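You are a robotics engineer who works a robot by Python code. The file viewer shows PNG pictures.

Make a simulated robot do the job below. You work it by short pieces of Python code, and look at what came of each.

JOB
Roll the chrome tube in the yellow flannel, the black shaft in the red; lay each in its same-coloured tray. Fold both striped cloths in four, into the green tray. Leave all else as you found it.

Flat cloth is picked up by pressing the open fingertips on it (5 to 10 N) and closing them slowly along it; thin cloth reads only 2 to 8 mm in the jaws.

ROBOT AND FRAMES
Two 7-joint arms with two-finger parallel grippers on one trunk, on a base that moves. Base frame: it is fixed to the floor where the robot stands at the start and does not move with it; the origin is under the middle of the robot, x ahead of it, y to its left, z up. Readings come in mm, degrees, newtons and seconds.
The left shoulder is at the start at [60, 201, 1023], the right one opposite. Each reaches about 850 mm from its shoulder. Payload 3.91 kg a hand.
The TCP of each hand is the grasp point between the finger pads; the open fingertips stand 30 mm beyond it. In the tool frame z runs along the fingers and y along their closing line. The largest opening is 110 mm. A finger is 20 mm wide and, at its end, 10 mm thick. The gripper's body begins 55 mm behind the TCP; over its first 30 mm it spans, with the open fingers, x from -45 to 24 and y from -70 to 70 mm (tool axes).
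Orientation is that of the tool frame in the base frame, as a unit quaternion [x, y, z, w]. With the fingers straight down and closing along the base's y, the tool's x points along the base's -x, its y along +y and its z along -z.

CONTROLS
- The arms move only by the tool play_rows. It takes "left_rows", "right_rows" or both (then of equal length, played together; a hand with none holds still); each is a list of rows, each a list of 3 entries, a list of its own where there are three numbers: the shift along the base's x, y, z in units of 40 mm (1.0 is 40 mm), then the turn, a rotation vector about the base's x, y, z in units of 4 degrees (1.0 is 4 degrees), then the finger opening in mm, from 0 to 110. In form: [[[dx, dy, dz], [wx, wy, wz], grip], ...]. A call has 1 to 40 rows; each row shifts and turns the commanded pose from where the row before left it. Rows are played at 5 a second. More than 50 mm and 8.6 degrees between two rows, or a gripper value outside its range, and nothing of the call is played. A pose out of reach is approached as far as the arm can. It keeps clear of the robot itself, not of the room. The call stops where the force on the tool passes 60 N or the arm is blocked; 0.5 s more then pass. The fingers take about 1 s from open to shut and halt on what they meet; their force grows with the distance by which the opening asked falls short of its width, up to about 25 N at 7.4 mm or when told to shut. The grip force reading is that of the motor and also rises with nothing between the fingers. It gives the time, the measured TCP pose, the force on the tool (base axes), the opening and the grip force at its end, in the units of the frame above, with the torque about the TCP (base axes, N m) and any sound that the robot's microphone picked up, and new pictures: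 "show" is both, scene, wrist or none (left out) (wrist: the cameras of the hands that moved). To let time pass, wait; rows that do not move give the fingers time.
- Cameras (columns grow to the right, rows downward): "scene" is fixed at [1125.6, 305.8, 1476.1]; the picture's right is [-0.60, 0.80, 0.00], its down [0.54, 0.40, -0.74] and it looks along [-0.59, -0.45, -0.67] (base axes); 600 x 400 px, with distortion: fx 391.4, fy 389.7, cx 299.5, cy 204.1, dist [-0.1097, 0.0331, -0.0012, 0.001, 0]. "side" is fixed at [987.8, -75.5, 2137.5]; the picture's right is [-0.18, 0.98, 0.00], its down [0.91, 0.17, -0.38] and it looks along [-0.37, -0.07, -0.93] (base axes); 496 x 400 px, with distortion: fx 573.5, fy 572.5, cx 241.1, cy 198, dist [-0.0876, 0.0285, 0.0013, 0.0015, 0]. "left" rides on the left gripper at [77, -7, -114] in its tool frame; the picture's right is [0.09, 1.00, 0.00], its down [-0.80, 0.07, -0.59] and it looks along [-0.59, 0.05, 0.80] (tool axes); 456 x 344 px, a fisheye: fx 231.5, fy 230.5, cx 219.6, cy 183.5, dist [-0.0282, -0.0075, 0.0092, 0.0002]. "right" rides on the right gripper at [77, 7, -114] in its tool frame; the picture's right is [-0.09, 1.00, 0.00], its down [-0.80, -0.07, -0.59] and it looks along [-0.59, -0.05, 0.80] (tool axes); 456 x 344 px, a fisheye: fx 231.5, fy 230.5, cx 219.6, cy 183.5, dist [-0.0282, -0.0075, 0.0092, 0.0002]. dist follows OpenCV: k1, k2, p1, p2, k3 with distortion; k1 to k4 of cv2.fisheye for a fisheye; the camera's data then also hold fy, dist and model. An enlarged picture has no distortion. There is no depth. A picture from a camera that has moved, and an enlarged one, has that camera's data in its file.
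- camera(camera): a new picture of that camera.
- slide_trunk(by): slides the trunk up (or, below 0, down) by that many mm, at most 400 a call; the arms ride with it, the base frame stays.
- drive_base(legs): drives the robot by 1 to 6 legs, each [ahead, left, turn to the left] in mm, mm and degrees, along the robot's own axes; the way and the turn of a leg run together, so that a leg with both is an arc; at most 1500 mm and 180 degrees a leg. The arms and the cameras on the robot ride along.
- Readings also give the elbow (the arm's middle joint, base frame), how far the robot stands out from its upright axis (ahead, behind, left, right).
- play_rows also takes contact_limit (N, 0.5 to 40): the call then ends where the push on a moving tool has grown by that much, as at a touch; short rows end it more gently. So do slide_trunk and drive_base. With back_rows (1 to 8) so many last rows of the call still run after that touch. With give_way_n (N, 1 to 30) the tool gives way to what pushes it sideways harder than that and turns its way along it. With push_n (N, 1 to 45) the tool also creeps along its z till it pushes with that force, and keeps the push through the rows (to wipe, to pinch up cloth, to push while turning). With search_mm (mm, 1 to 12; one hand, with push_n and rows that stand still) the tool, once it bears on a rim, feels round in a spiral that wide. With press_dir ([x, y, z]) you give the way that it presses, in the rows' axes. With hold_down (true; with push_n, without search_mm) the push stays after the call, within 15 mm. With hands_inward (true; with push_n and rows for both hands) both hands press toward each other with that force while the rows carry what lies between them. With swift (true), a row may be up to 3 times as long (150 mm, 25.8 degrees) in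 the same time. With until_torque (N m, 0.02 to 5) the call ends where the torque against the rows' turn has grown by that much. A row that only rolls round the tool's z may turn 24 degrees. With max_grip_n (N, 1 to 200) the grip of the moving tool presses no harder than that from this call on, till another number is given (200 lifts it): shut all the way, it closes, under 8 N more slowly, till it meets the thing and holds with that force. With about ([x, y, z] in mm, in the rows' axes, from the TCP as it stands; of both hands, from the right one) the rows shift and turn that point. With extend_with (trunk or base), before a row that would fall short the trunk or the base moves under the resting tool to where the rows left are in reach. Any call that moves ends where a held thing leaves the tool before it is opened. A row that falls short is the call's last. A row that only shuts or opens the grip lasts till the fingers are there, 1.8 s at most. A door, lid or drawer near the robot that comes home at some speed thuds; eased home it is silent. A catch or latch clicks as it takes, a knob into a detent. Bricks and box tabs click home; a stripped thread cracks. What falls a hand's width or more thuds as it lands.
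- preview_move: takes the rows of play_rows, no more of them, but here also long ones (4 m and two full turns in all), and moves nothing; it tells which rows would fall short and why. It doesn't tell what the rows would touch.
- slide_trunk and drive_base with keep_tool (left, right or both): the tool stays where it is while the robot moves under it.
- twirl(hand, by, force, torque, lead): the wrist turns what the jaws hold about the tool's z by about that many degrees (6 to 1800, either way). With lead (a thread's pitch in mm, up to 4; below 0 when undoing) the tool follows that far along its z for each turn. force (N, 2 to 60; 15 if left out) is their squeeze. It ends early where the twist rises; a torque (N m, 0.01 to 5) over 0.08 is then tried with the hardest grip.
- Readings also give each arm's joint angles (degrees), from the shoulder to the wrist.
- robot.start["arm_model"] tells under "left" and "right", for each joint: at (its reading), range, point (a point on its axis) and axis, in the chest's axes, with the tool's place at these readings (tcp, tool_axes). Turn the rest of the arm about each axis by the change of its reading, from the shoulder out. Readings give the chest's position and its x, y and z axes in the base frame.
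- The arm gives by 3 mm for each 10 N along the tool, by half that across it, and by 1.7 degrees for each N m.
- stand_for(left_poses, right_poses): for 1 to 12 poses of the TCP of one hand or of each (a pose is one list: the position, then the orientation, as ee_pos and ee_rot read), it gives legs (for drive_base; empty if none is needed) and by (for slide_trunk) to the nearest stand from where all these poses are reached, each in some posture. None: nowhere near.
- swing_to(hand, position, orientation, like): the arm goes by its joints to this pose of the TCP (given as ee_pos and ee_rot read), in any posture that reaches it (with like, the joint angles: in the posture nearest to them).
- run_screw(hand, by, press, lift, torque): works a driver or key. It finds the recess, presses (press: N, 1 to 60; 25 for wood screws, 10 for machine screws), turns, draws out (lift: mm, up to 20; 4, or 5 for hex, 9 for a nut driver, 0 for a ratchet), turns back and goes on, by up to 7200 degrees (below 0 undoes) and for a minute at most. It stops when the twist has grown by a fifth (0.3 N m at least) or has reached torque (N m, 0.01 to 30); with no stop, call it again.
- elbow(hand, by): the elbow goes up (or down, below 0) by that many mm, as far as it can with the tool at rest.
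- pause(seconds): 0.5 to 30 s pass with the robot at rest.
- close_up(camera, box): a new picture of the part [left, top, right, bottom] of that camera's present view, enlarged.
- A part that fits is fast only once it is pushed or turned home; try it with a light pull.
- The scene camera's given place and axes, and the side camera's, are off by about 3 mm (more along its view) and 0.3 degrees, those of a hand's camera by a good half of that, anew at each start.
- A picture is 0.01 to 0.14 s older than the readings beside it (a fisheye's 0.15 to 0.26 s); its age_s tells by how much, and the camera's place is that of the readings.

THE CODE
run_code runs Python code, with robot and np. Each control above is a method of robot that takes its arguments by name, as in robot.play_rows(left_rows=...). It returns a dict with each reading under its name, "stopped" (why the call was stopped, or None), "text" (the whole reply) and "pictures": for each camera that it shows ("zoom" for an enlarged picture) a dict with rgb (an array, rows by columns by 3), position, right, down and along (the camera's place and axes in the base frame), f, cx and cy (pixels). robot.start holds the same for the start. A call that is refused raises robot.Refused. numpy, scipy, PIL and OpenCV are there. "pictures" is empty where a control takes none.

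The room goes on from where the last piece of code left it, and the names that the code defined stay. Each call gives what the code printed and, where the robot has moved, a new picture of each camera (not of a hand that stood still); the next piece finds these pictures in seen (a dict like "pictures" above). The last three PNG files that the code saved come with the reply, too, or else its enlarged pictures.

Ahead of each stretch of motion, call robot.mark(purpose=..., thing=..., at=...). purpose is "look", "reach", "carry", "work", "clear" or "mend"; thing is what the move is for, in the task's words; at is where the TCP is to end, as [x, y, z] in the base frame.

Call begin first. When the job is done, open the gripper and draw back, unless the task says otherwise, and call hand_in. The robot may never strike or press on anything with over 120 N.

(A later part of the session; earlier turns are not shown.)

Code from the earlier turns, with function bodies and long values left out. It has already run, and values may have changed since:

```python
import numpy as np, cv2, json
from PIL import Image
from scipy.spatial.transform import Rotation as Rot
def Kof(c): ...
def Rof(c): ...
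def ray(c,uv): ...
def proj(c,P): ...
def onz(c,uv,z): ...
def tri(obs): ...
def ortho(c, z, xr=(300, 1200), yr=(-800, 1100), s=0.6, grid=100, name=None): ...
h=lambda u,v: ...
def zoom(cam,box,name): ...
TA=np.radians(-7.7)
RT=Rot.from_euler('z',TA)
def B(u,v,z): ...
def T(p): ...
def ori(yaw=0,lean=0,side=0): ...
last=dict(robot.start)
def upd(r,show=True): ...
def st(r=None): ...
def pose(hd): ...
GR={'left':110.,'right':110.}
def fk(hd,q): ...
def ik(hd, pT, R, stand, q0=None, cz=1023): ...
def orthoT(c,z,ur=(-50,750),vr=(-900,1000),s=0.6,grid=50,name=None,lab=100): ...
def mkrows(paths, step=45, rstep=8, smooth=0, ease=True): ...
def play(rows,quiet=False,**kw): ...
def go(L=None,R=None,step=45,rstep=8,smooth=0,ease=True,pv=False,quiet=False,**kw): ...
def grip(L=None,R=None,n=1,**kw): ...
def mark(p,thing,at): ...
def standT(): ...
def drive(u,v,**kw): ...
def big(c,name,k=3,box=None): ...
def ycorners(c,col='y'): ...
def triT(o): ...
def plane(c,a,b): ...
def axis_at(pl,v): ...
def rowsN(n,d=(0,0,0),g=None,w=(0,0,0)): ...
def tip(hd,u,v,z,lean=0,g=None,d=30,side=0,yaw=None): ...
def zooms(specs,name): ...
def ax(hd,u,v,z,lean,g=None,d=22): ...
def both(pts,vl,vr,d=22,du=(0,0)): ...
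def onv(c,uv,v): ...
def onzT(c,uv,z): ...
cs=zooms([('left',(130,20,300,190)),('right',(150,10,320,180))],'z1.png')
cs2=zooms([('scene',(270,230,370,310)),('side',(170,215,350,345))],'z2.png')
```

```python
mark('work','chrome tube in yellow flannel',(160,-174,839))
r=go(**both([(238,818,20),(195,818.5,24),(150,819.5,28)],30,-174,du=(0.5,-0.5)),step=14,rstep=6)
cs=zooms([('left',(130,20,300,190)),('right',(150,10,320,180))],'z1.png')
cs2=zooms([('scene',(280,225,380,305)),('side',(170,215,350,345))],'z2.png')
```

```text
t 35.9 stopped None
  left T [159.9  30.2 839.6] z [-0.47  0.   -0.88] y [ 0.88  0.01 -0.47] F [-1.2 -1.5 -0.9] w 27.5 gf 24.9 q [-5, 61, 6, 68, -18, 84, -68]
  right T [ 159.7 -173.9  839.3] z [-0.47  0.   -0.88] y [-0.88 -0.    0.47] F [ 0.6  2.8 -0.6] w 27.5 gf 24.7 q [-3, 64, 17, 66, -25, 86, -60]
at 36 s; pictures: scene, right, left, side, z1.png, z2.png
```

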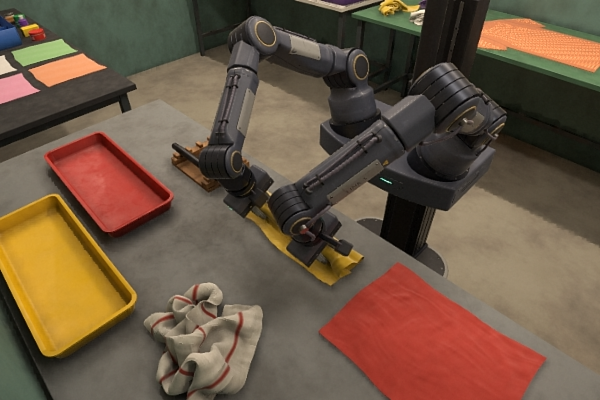

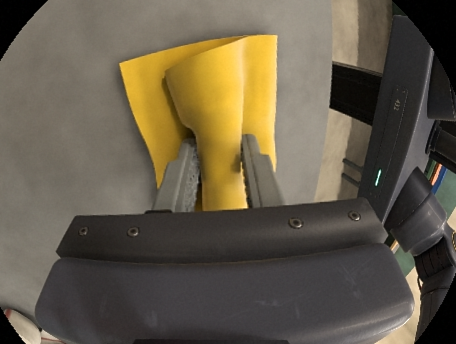

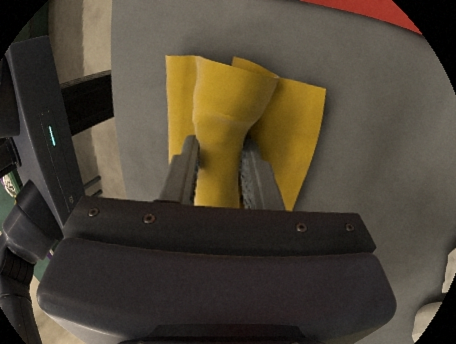

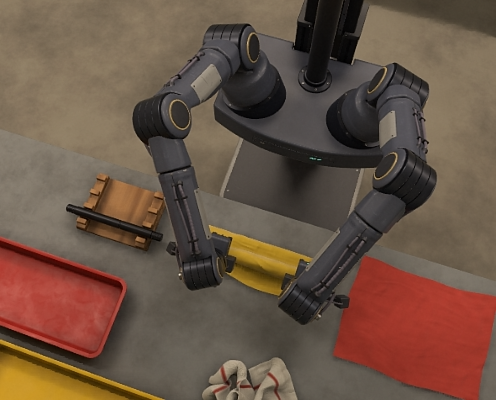

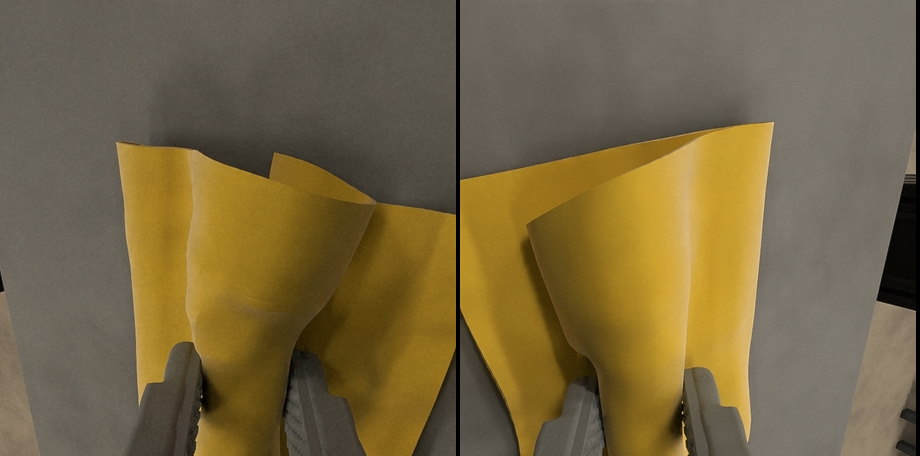

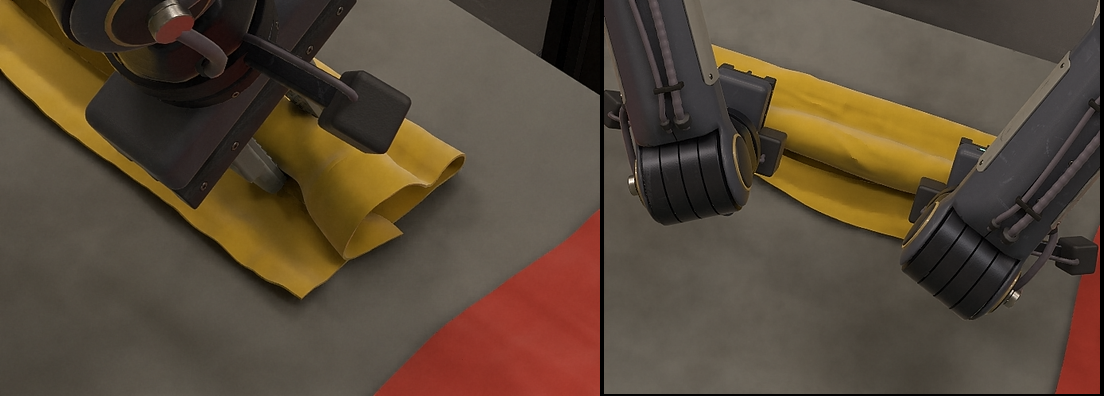

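```python
mark('mend','chrome tube in yellow flannel',(128,-174,868))
r=go(**both([(150,835,38),(140,850,46),(112,853,50)],30,-174,du=(0.5,-0.5)),step=14,rstep=6,smooth=1)
cs=zooms([('left',(130,20,300,190)),('right',(150,10,320,180))],'z1.png')
cs2=zooms([('scene',(290,215,390,295)),('side',(170,205,350,335))],'z2.png')
```

```text
t 37.7 stopped None
  left T [130.3  29.9 867. ] z [-0.77 -0.   -0.64] y [ 0.64 -0.   -0.77] F [-0.9 -0.8 -1.5] w 27.5 gf 25.6 q [-4, 68, 7, 58, -12, 108, -69]
  right T [ 128.1 -174.1  866.7] z [-0.76  0.   -0.64] y [-0.64  0.    0.76] F [ 0.3  3.4 -2.4] w 27.5 gf 24.9 q [-2, 70, 18, 56, -17, 108, -61]
at 38 s; pictures: scene, right, left, side, z1.png, z2.png
```

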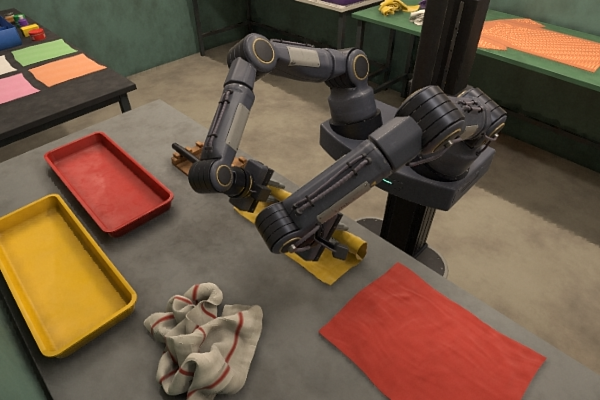

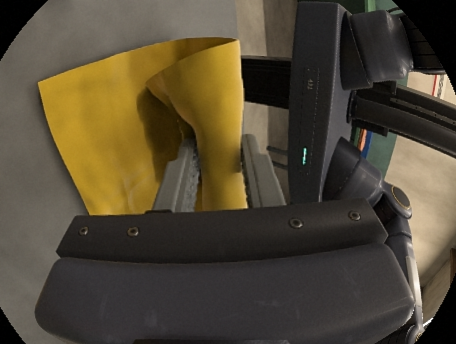

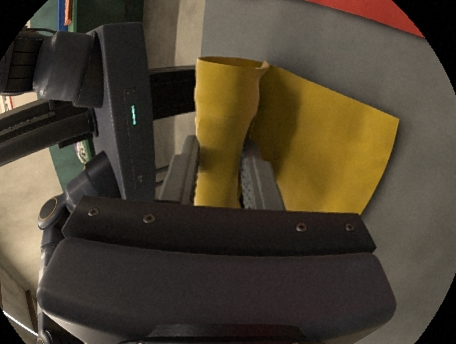

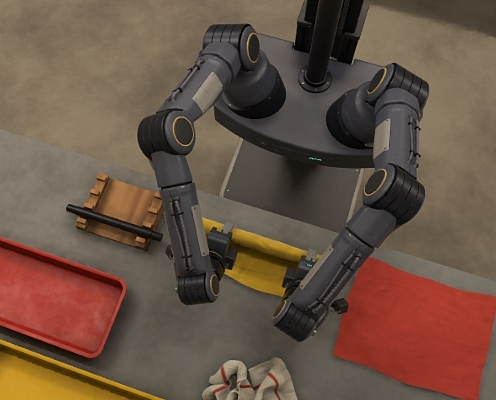

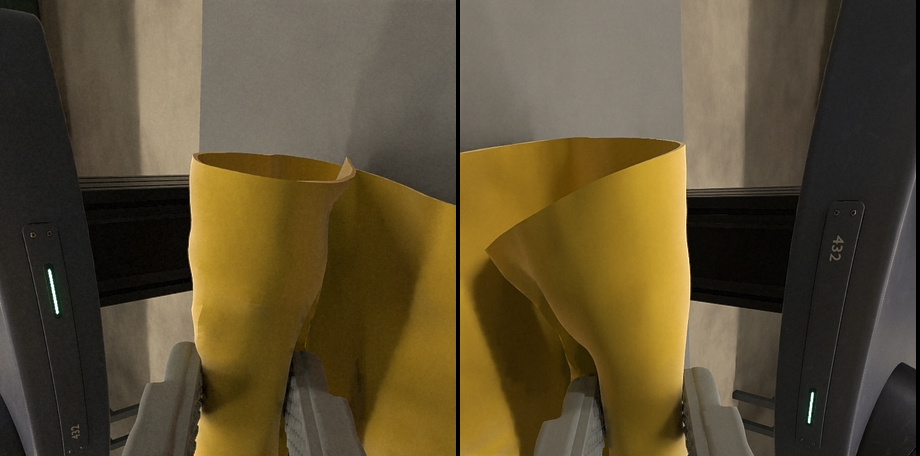

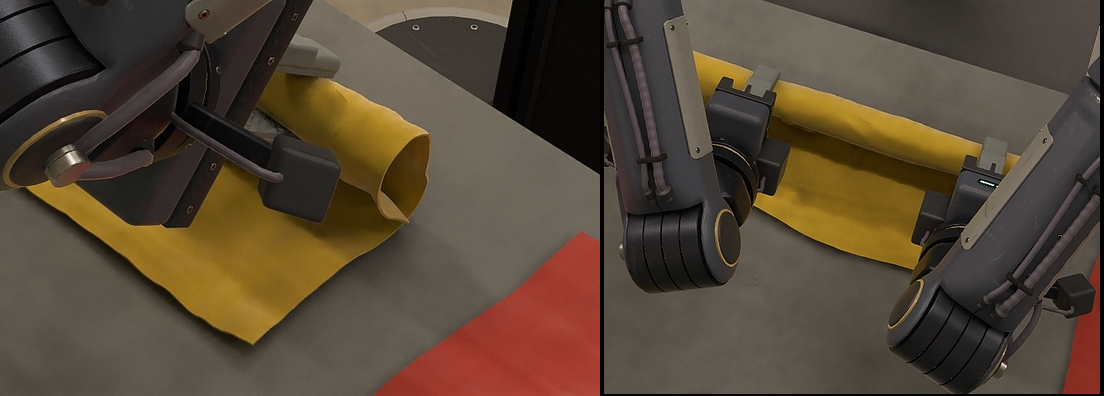

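```python
mark('work','chrome tube in yellow flannel',(108,-174,839))
r=go(**both([(111,838,50),(106,827,46),(99,819,28)],30,-174,du=(0.5,-0.5)),step=10,rstep=6)
cs=zooms([('left',(130,20,300,190)),('right',(150,10,320,180))],'z1.png')
cs2=zooms([('scene',(290,215,390,295)),('side',(170,205,350,335))],'z2.png')
```

```text
t 39.3 stopped None
  left T [108.6  30.1 839.1] z [-0.47 -0.   -0.88] y [ 0.88  0.   -0.47] F [-0.2 -1.1  0.7] w 27.5 gf 24.8 q [-5, 54, 6, 83, -18, 76, -65]
  right T [ 108.9 -174.   839.2] z [-0.47 -0.   -0.88] y [-0.88 -0.    0.47] F [0.5 2.4 0.4] w 27.5 gf 25.3 q [-2, 58, 17, 81, -24, 78, -57]
at 39 s; pictures: scene, right, left, side, z1.png, z2.png
```

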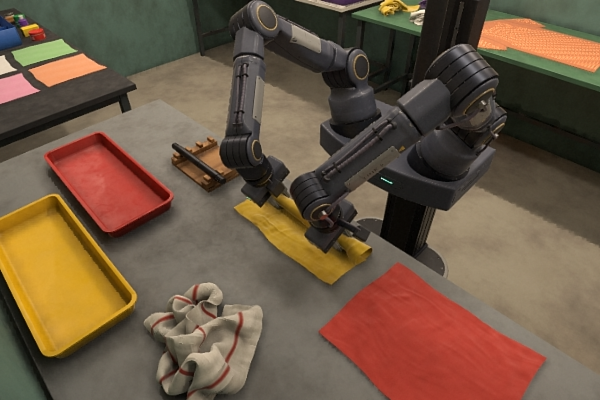

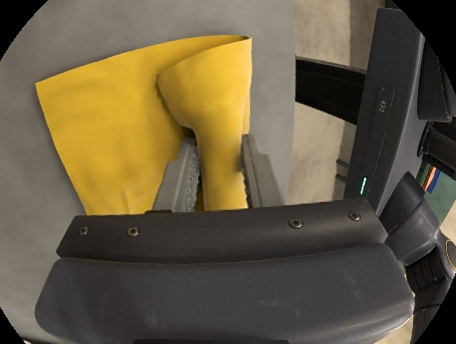

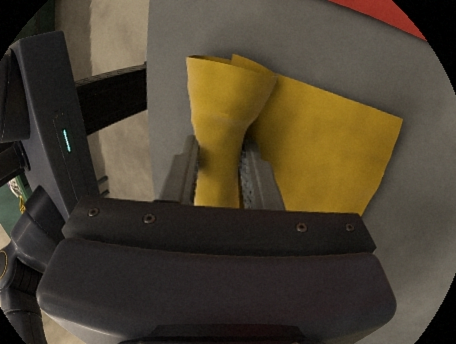

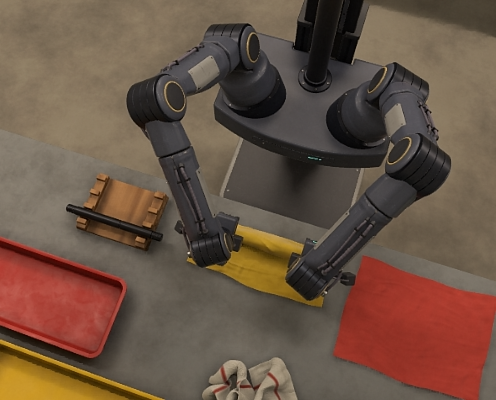

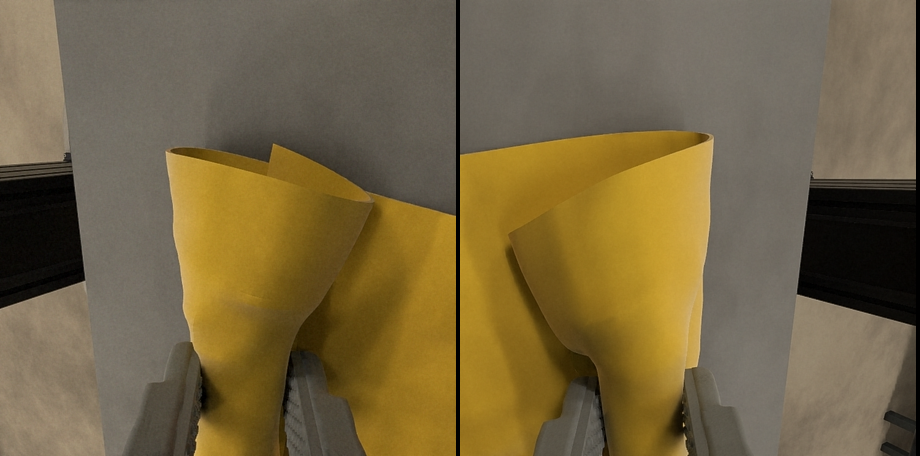

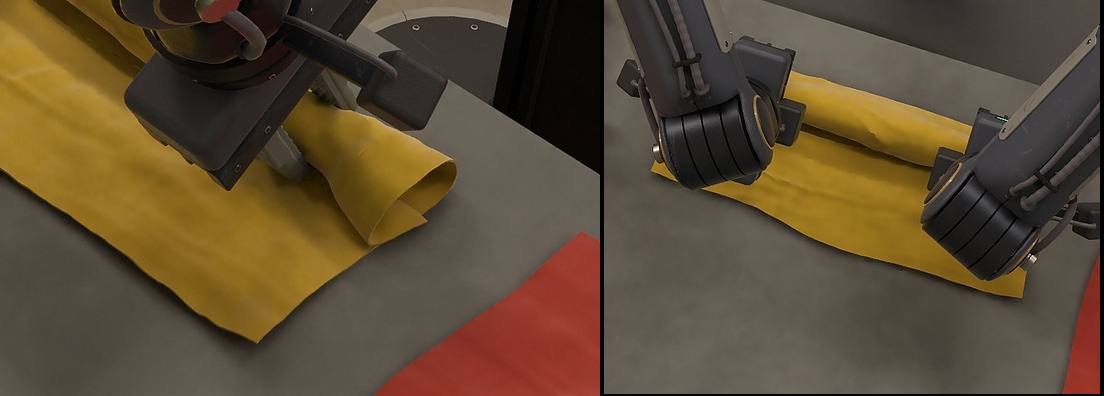

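```python
mark('clear','chrome tube in yellow flannel',(92,-174,872))
r=go(**both([(99,819,28,33),(100,821,28,38),(104,832,22,42),(100,853,8,40),(90,852,0,12)],30,-174,du=(0.5,-0.5)),step=[1,2,9,12,12],rstep=6,ease=False)
cs=zooms([('left',(130,40,300,210)),('right',(150,30,320,200))],'z1.png')
cs2=zooms([('scene',(290,215,390,295)),('side',(170,205,350,335))],'z2.png')
a=orthoT(cs[0],816,ur=(40,240),vr=(-20,120),s=2.5,grid=10,lab=20)
b=orthoT(cs[1],816,ur=(40,240),vr=(-270,-130),s=2.5,grid=10,lab=20)
Image.fromarray(np.hstack([a,b])).save('o.png')
```

```text
t 41.9 stopped None
  left T [ 91.1  30.4 873.1] z [ 0.  0. -1.] y [ 1. -0.  0.] F [-0.3  0.1  0.6] w 11.6 gf 0.0 q [-13, 35, 3, 108, -30, 46, -52]
  right T [  88.8 -174.   872.8] z [-0.  0. -1.] y [-1.  0.  0.] F [-0.1 -0.2 -0.4] w 12.2 gf 0.0 q [-8, 39, 14, 107, -37, 49, -42]
at 42 s; pictures: scene, right, left, side, z1.png, z2.png, o.png
```

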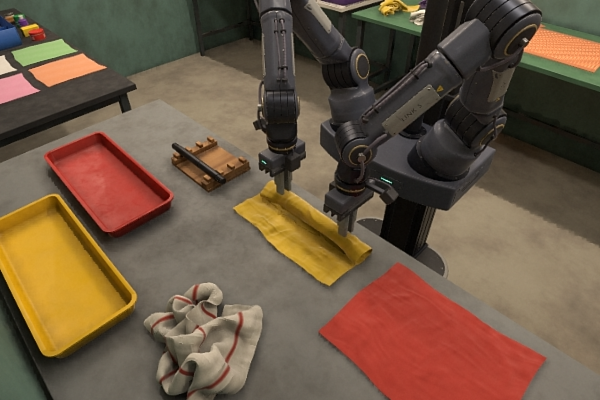

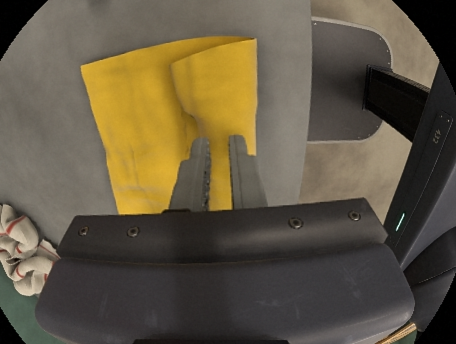

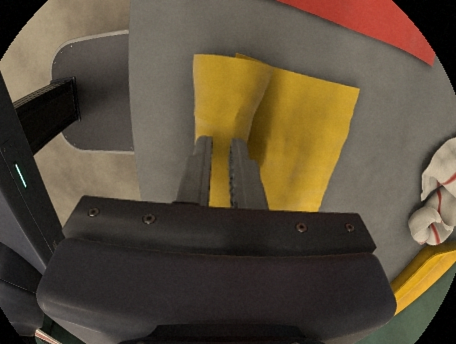

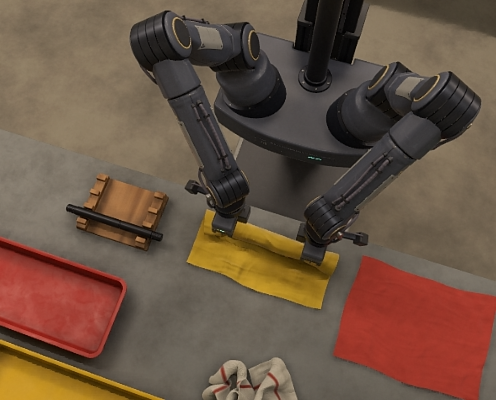

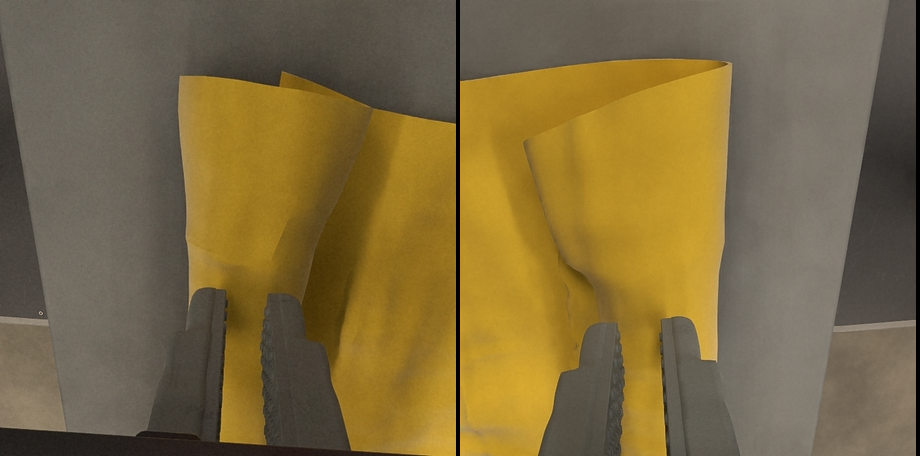

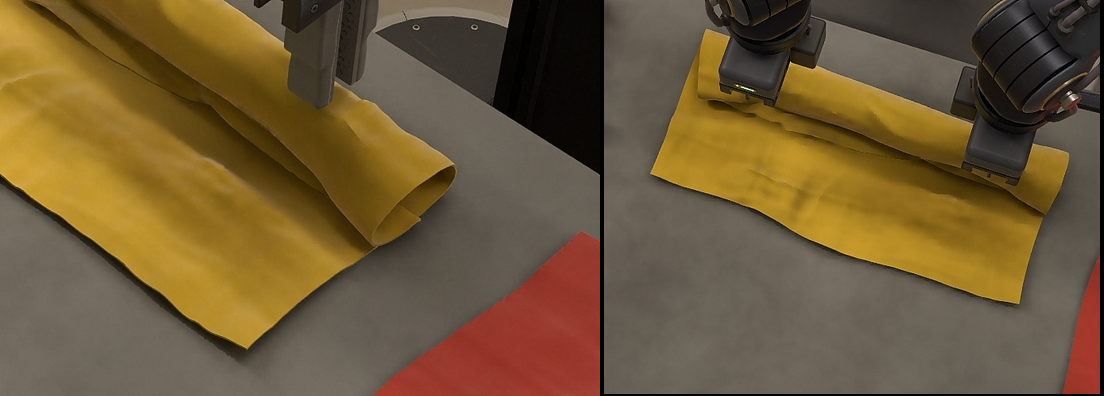

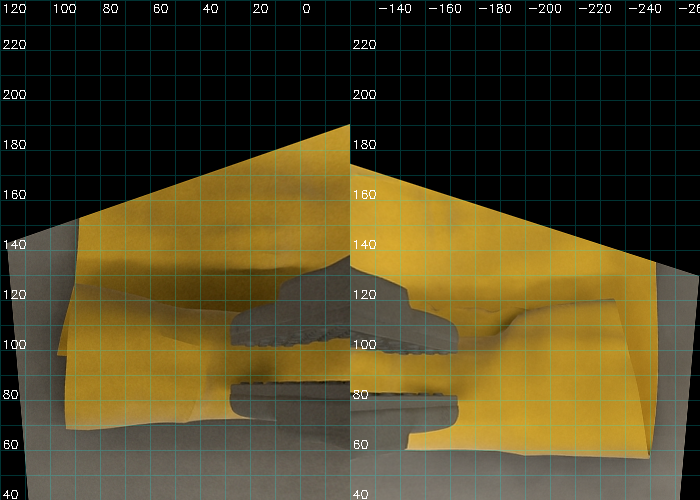

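```python
c3=zooms([('scene',(255,185,345,250))],'z1.png')
c4=zooms([('side',(215,220,305,280))],'z2.png')
_=orthoT(cs2[1],812,ur=(30,240),vr=(-270,120),s=2.5,grid=10,lab=20,name='o2.png')
```

```text
at 42 s; pictures: z1.png, z2.png, o2.png
```

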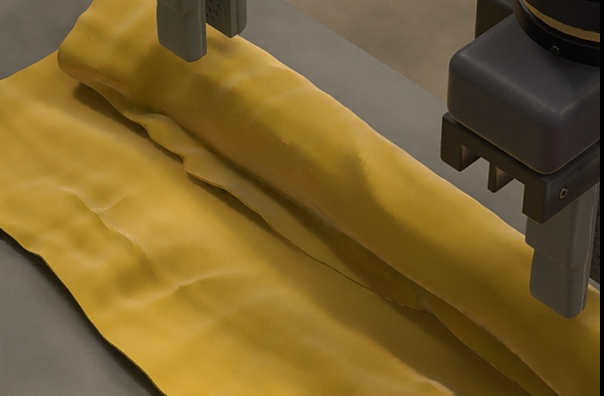

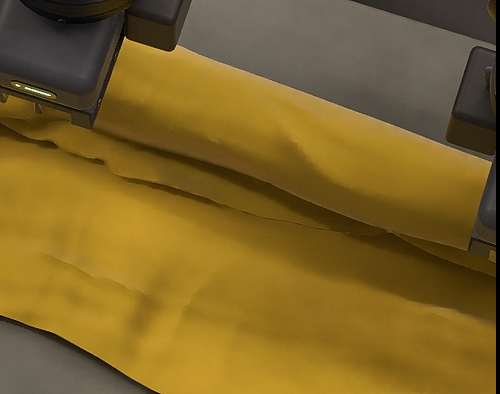

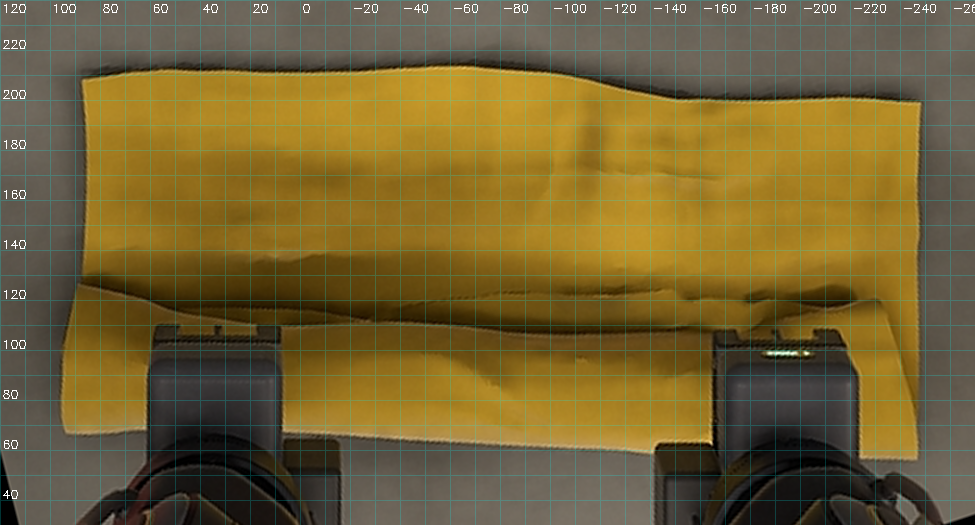

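```python
mark('work','chrome tube in yellow flannel',(80,-174,858))
r=go(L=[tip('left',81,30,838,0)],R=[tip('right',79,-174,838,0)],quiet=True)
r=go(L=[tip('left',81,30,824,0)],R=[tip('right',79,-174,824,0)],step=2.5,ease=False,contact_limit=4)
```

```text
t 44.5 stopped stopped in row 6 (right hand): the force on the tool changed by as much as was asked; the commanded pose now lies on the row's line, as far along as the tool got
  left T [ 81.1  30.2 858. ] z [-0. -0. -1.] y [ 1.  0. -0.] F [-0.1 -0.   0.6] w 11.6 gf 0.1 q [-13, 36, 2, 111, -31, 43, -51]
  right T [  79.1 -174.2  857.6] z [ 0. -0. -1.] y [-1.  0. -0.] F [-0.3 -0.4  2.2] w 12.2 gf 0.1 q [-9, 40, 13, 109, -39, 46, -39]
at 45 s; pictures: scene, right, left, side
```

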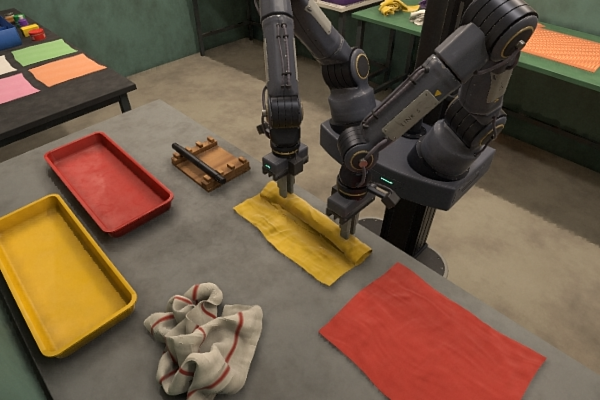

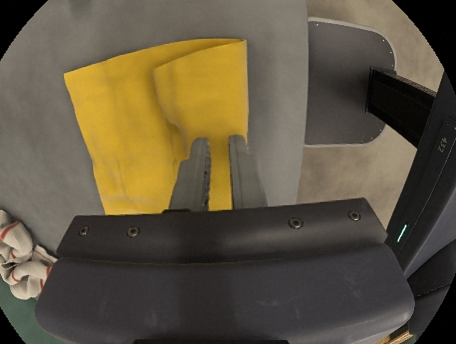

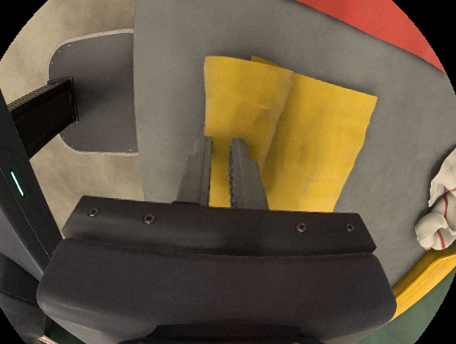

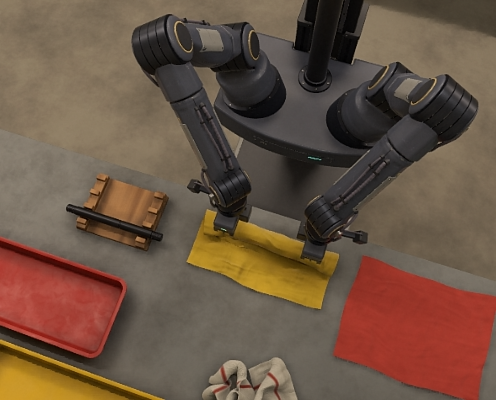

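```python
mark('work','chrome tube in yellow flannel',(127,-174,856))
r=go(L=[tip('left',84,30,826,0),tip('left',130,30,826,0)],R=[tip('right',82,-174,826,0),tip('right',128,-174,826,0)],step=8,ease=False)
cs=zooms([('left',(130,30,300,200)),('right',(150,20,320,190))],'z1.png')
cs2=zooms([('scene',(280,215,380,295)),('side',(170,205,350,335))],'z2.png')
```

```text
t 46.6 stopped None
  left T [129.7  29.9 858.3] z [-0.01 -0.   -1.  ] y [ 1.    0.   -0.01] F [-0.6 -1.   7.7] w 11.6 gf 0.3 q [-10, 41, 3, 100, -30, 48, -55]
  right T [ 127.4 -173.6  858.4] z [-0. -0. -1.] y [-1.  0.  0.] F [-1.  -0.3  7.5] w 12.6 gf 0.9 q [-7, 44, 13, 99, -38, 51, -45]
at 47 s; pictures: scene, right, left, side, z1.png, z2.png
```

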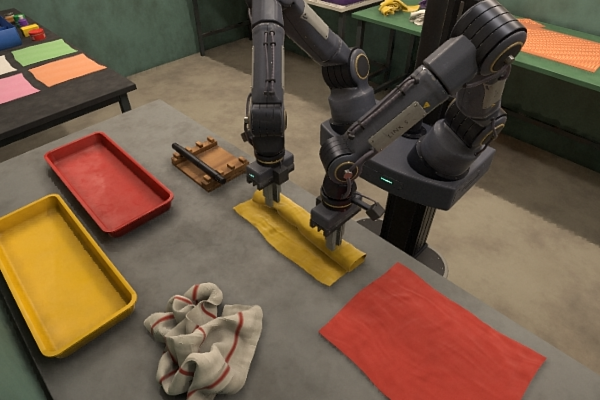

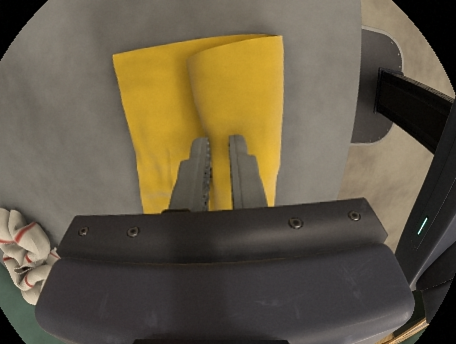

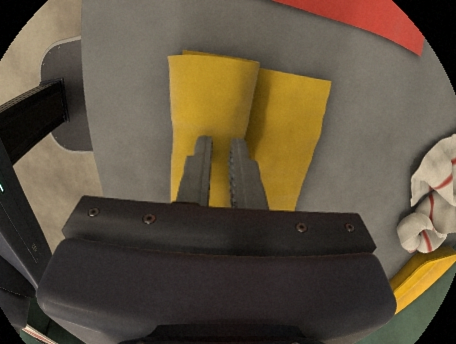

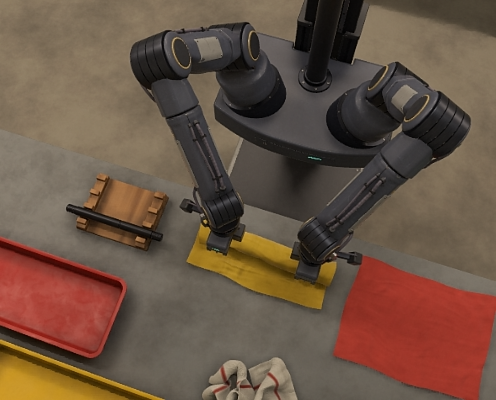

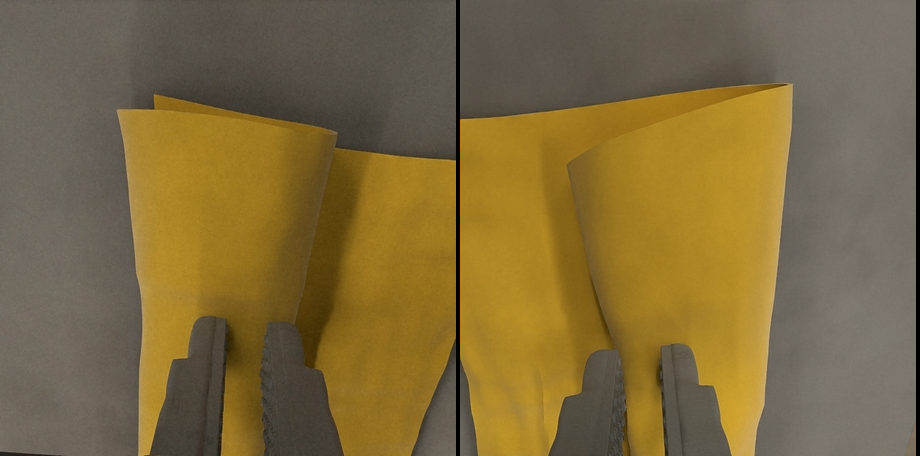

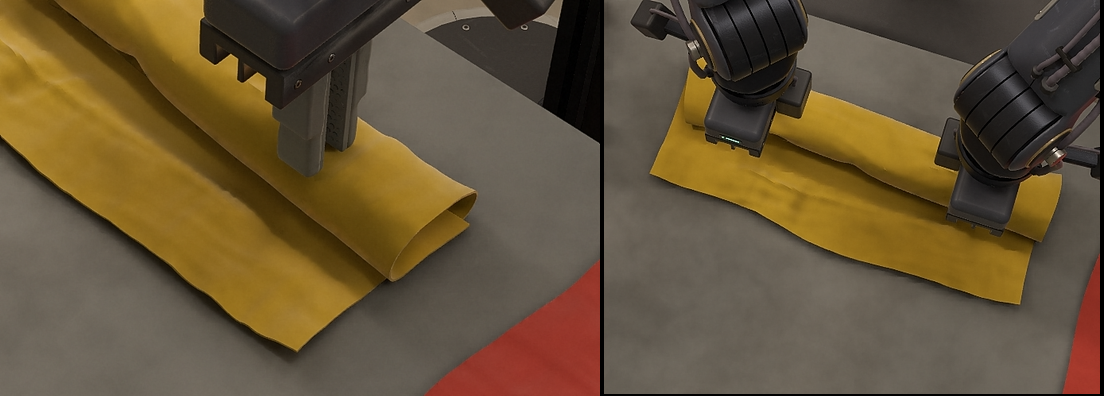

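```python
mark('mend','chrome tube in yellow flannel',(76,-174,856))
def TP(u,z,dl=1,dr=-1,g=None,vl=None,vr=None): return tip('left',u+dl,VL if vl is None else vl,z,0,g),tip('right',u+dr,VR if vr is None else vr,z,0,g)
VL,VR=30,-174
def gotips(pts,dl=1,dr=-1,**kw):
    w=[TP(p[0],p[1],dl,dr,p[2] if len(p)>2 else None) for p in pts]
    return go(L=[a for a,b in w],R=[b for a,b in w],**kw)
r=gotips([(127,826),(78,826)],step=8,ease=False)
cs=zooms([('left',(130,30,300,200)),('right',(150,20,320,190))],'z1.png')
cs2=zooms([('scene',(280,205,380,285)),('side',(170,205,350,335))],'z2.png')
```

```text
t 48.6 stopped None
  left T [ 80.3  30.  857.4] z [ 0.01 -0.   -1.  ] y [1.   0.   0.01] F [-0.   1.6 10.2] w 11.6 gf 0.4 q [-13, 36, 2, 111, -32, 41, -50]
  right T [  78.5 -173.   857.3] z [ 0.01  0.   -1.  ] y [-1.    0.   -0.01] F [ 0.6 -0.2  9.8] w 11.6 gf 0.1 q [-10, 40, 13, 110, -39, 46, -39]
at 49 s; pictures: scene, right, left, side, z1.png, z2.png
```

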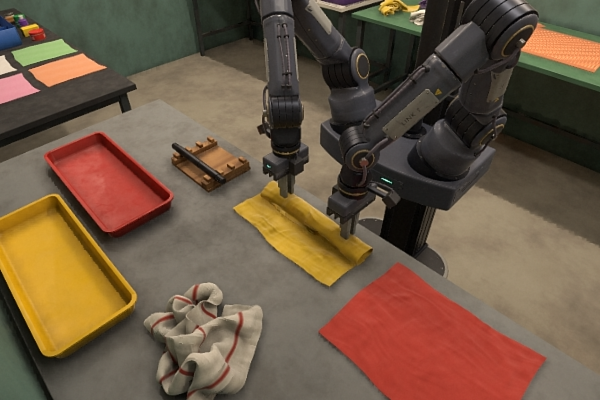

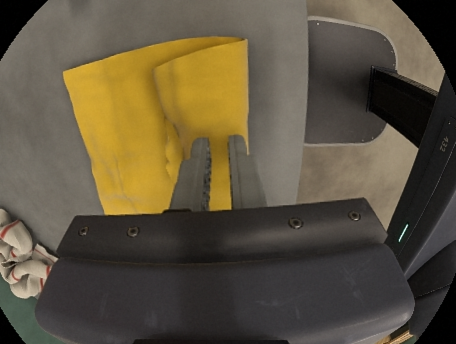

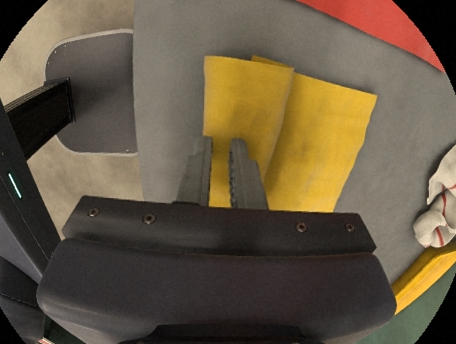

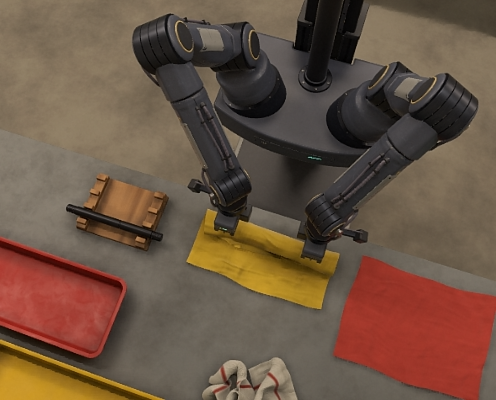

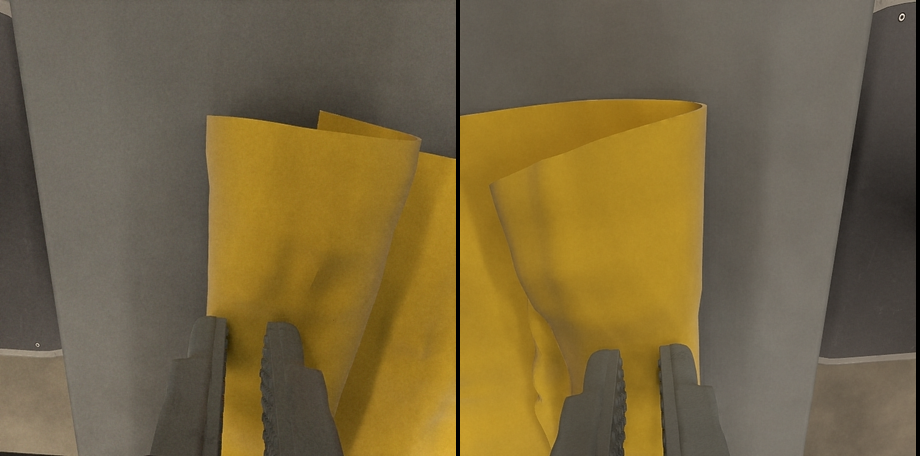

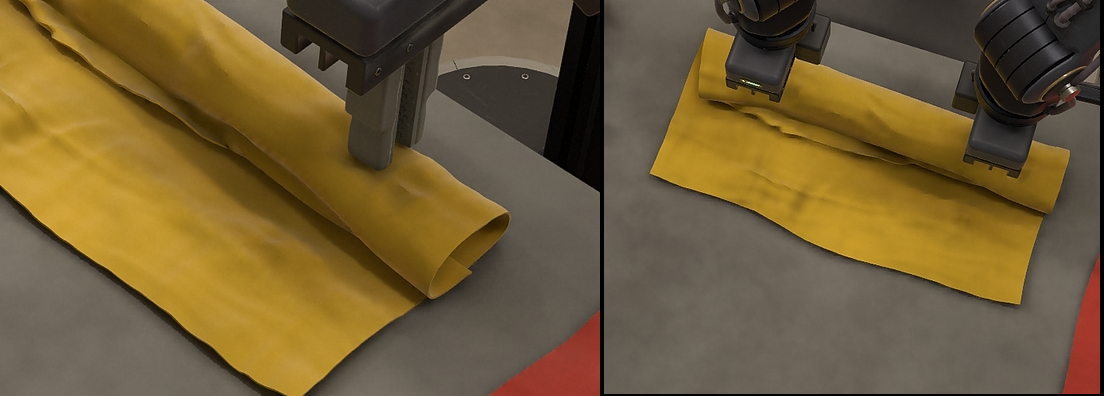

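```python
mark('mend','chrome tube in yellow flannel',(52,-174,856))
r=gotips([(80,838),(100,838),(102,826.5)],step=12,ease=False,quiet=True)
r=gotips([(100,826),(52,826)],step=8,ease=False)
cs=zooms([('left',(130,30,300,200)),('right',(150,20,320,190))],'z1.png')
cs2=zooms([('scene',(285,200,385,280)),('side',(170,195,350,325))],'z2.png')
_=orthoT(cs2[1],812,ur=(10,220),vr=(-270,120),s=2.5,grid=10,lab=20,name='o2.png')
```

```text
t 51.7 stopped None
  left T [ 54.8  29.8 857.2] z [ 0.  0. -1.] y [1. 0. 0.] F [-0.5  0.5 18.7] w 11.6 gf 0.1 q [-14, 34, 1, 116, -33, 40, -47]
  right T [  52.7 -172.8  857.2] z [ 0.01  0.   -1.  ] y [-1.    0.   -0.01] F [ 0.2 -0.8 15.1] w 11.6 gf 0.2 q [-11, 38, 12, 114, -40, 43, -36]
at 52 s; pictures: scene, right, left, side, z1.png, z2.png, o2.png
```

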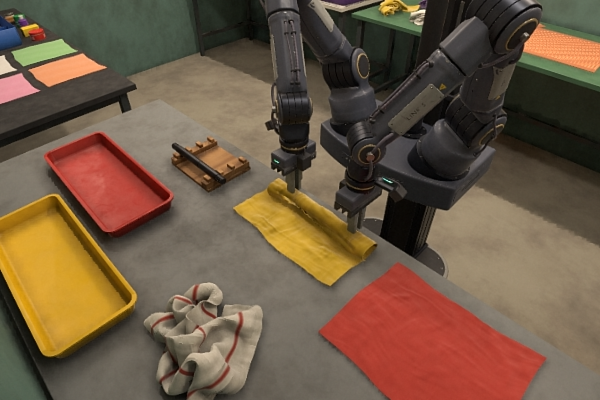

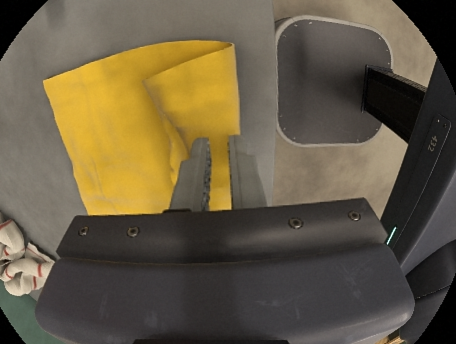

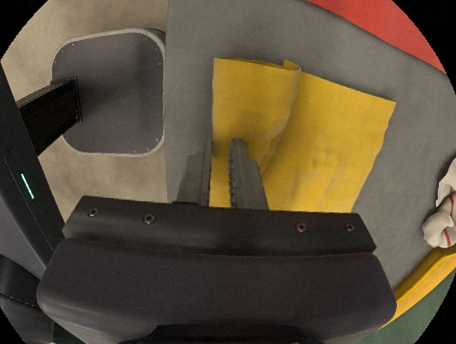

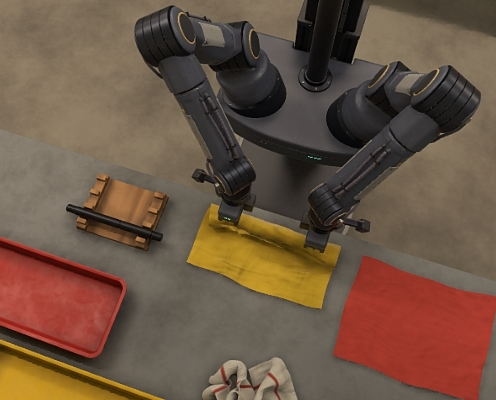

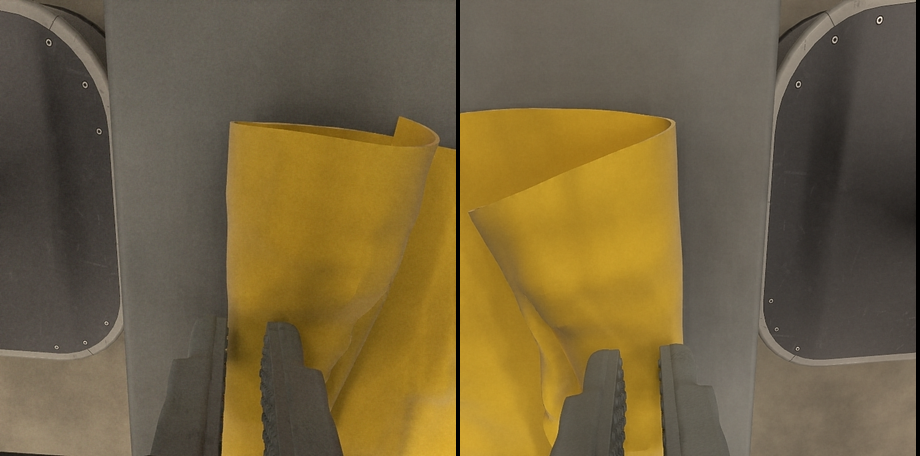

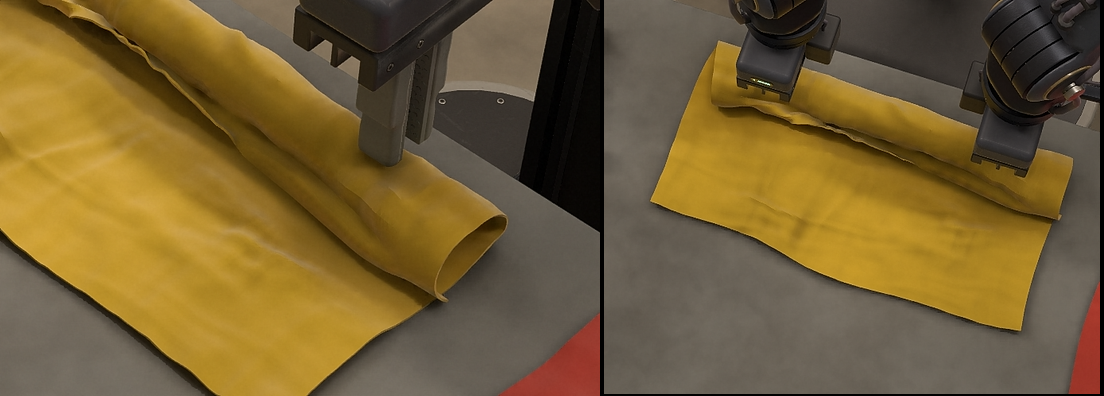

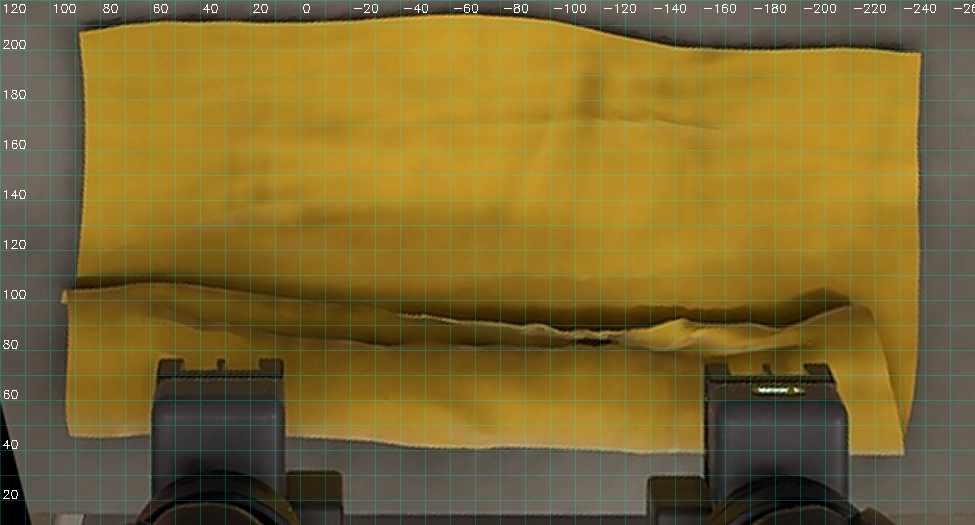

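```python
CMD={}
def sync(hd,r=None):
    r=r or last
    p=np.array(r[hd+'_ee_pos'],float); F=np.array(r[hd+'_contact_force'],float); R_=Rot.from_quat(r[hd+'_ee_rot'])
    zt=R_.apply([0,0,1]); Fa=(F@zt)*zt
    if np.linalg.norm(F)>1.5: p=p-0.3*Fa-0.15*(F-Fa)
    CMD[hd]=(p,R_)
for hd in('left','right'): sync(hd)
def pose(hd): return CMD[hd][0].copy(),CMD[hd][1]
def play(rows,quiet=False,**kw):
    N=len(next(iter(rows.values()))); r=None
    for i in range(0,N,40):
        r=robot.play_rows(**{hd+'_rows':v[i:i+40] for hd,v in rows.items()},**kw)
        upd(r,not quiet or r['stopped'])
        for hd,v in rows.items():
            GR[hd]=v[i:i+40][-1][2]
            p,R_=CMD[hd]
            for row in v[i:i+40]:
                p=p+np.array(row[0])*40; R_=Rot.from_rotvec(np.radians(np.array(row[1])*4))*R_
            CMD[hd]=(p,R_)
            F=np.linalg.norm(r[hd+'_contact_force']); err=np.linalg.norm(p-r[hd+'_ee_pos']); ea=np.degrees((R_*Rot.from_quat(r[hd+'_ee_rot']).inv()).magnitude())
            if r['stopped'] or 'push_n' in kw or 'extend_with' in kw or err>2.5+0.3*F or ea>2:
                if not(r['stopped'] or 'push_n' in kw): print('resync',hd,round(err,1),round(ea,1))
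                sync(hd)
        if r['stopped']: break
    return r
def drive(u,v,**kw):
    x,y,hd=last['robot x, y, heading']; d=Rot.from_euler('z',-hd,degrees=True).apply(B(u,v,0)-[x,y,0])
    r=robot.drive_base(legs=[[float(d[0]),float(d[1]),float(np.degrees(TA)-hd)]],**kw); upd(r); print(standT())
    for h_ in('left','right'): CMD[h_]=(np.array(r[h_+'_ee_pos'],float),Rot.from_quat(r[h_+'_ee_rot']))
    return r
mark('mend','chrome tube in yellow flannel',(38,-187,856))
r=gotips([(53,838)],step=12,ease=False,quiet=True)
VL,VR=40,-184
r=gotips([(69,838),(70,827)],step=14,ease=False)
r=gotips([(68,826),(38,826)],step=8,ease=False)
cs=zooms([('left',(130,30,300,200)),('right',(150,20,320,190))],'z1.png')
cs2=zooms([('scene',(285,195,385,275)),('side',(170,190,350,320))],'z2.png')
_=orthoT(cs2[1],812,ur=(10,220),vr=(-270,120),s=2.5,grid=10,lab=20,name='o2.png')
```

```text
t 54.3 stopped None
  left T [ 69.6  40.2 857.5] z [-0.01  0.   -1.  ] y [ 1.    0.   -0.01] F [-0.4  0.2  3.9] w 11.6 gf 0.1 q [-12, 35, 2, 113, -32, 42, -51]
  right T [  67.7 -184.6  857.5] z [-0.01 -0.01 -1.  ] y [-1.    0.    0.01] F [-0.2 -0.7  3.3] w 11.6 gf 0.0 q [-9, 38, 12, 112, -39, 46, -40]
t 55.8 stopped None
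  left T [ 38.7  40.1 857.4] z [-0.  0. -1.] y [ 1.  0. -0.] F [-0.4  0.   8. ] w 11.6 gf 0.1 q [-14, 32, 1, 120, -33, 38, -48]
  right T [  36.2 -184.6  857.5] z [-0.01 -0.01 -1.  ] y [-1.    0.    0.01] F [0.5 1.  8. ] w 11.6 gf 0.4 q [-10, 35, 12, 118, -40, 42, -36]
at 56 s; pictures: scene, right, left, side, z1.png, z2.png, o2.png
```

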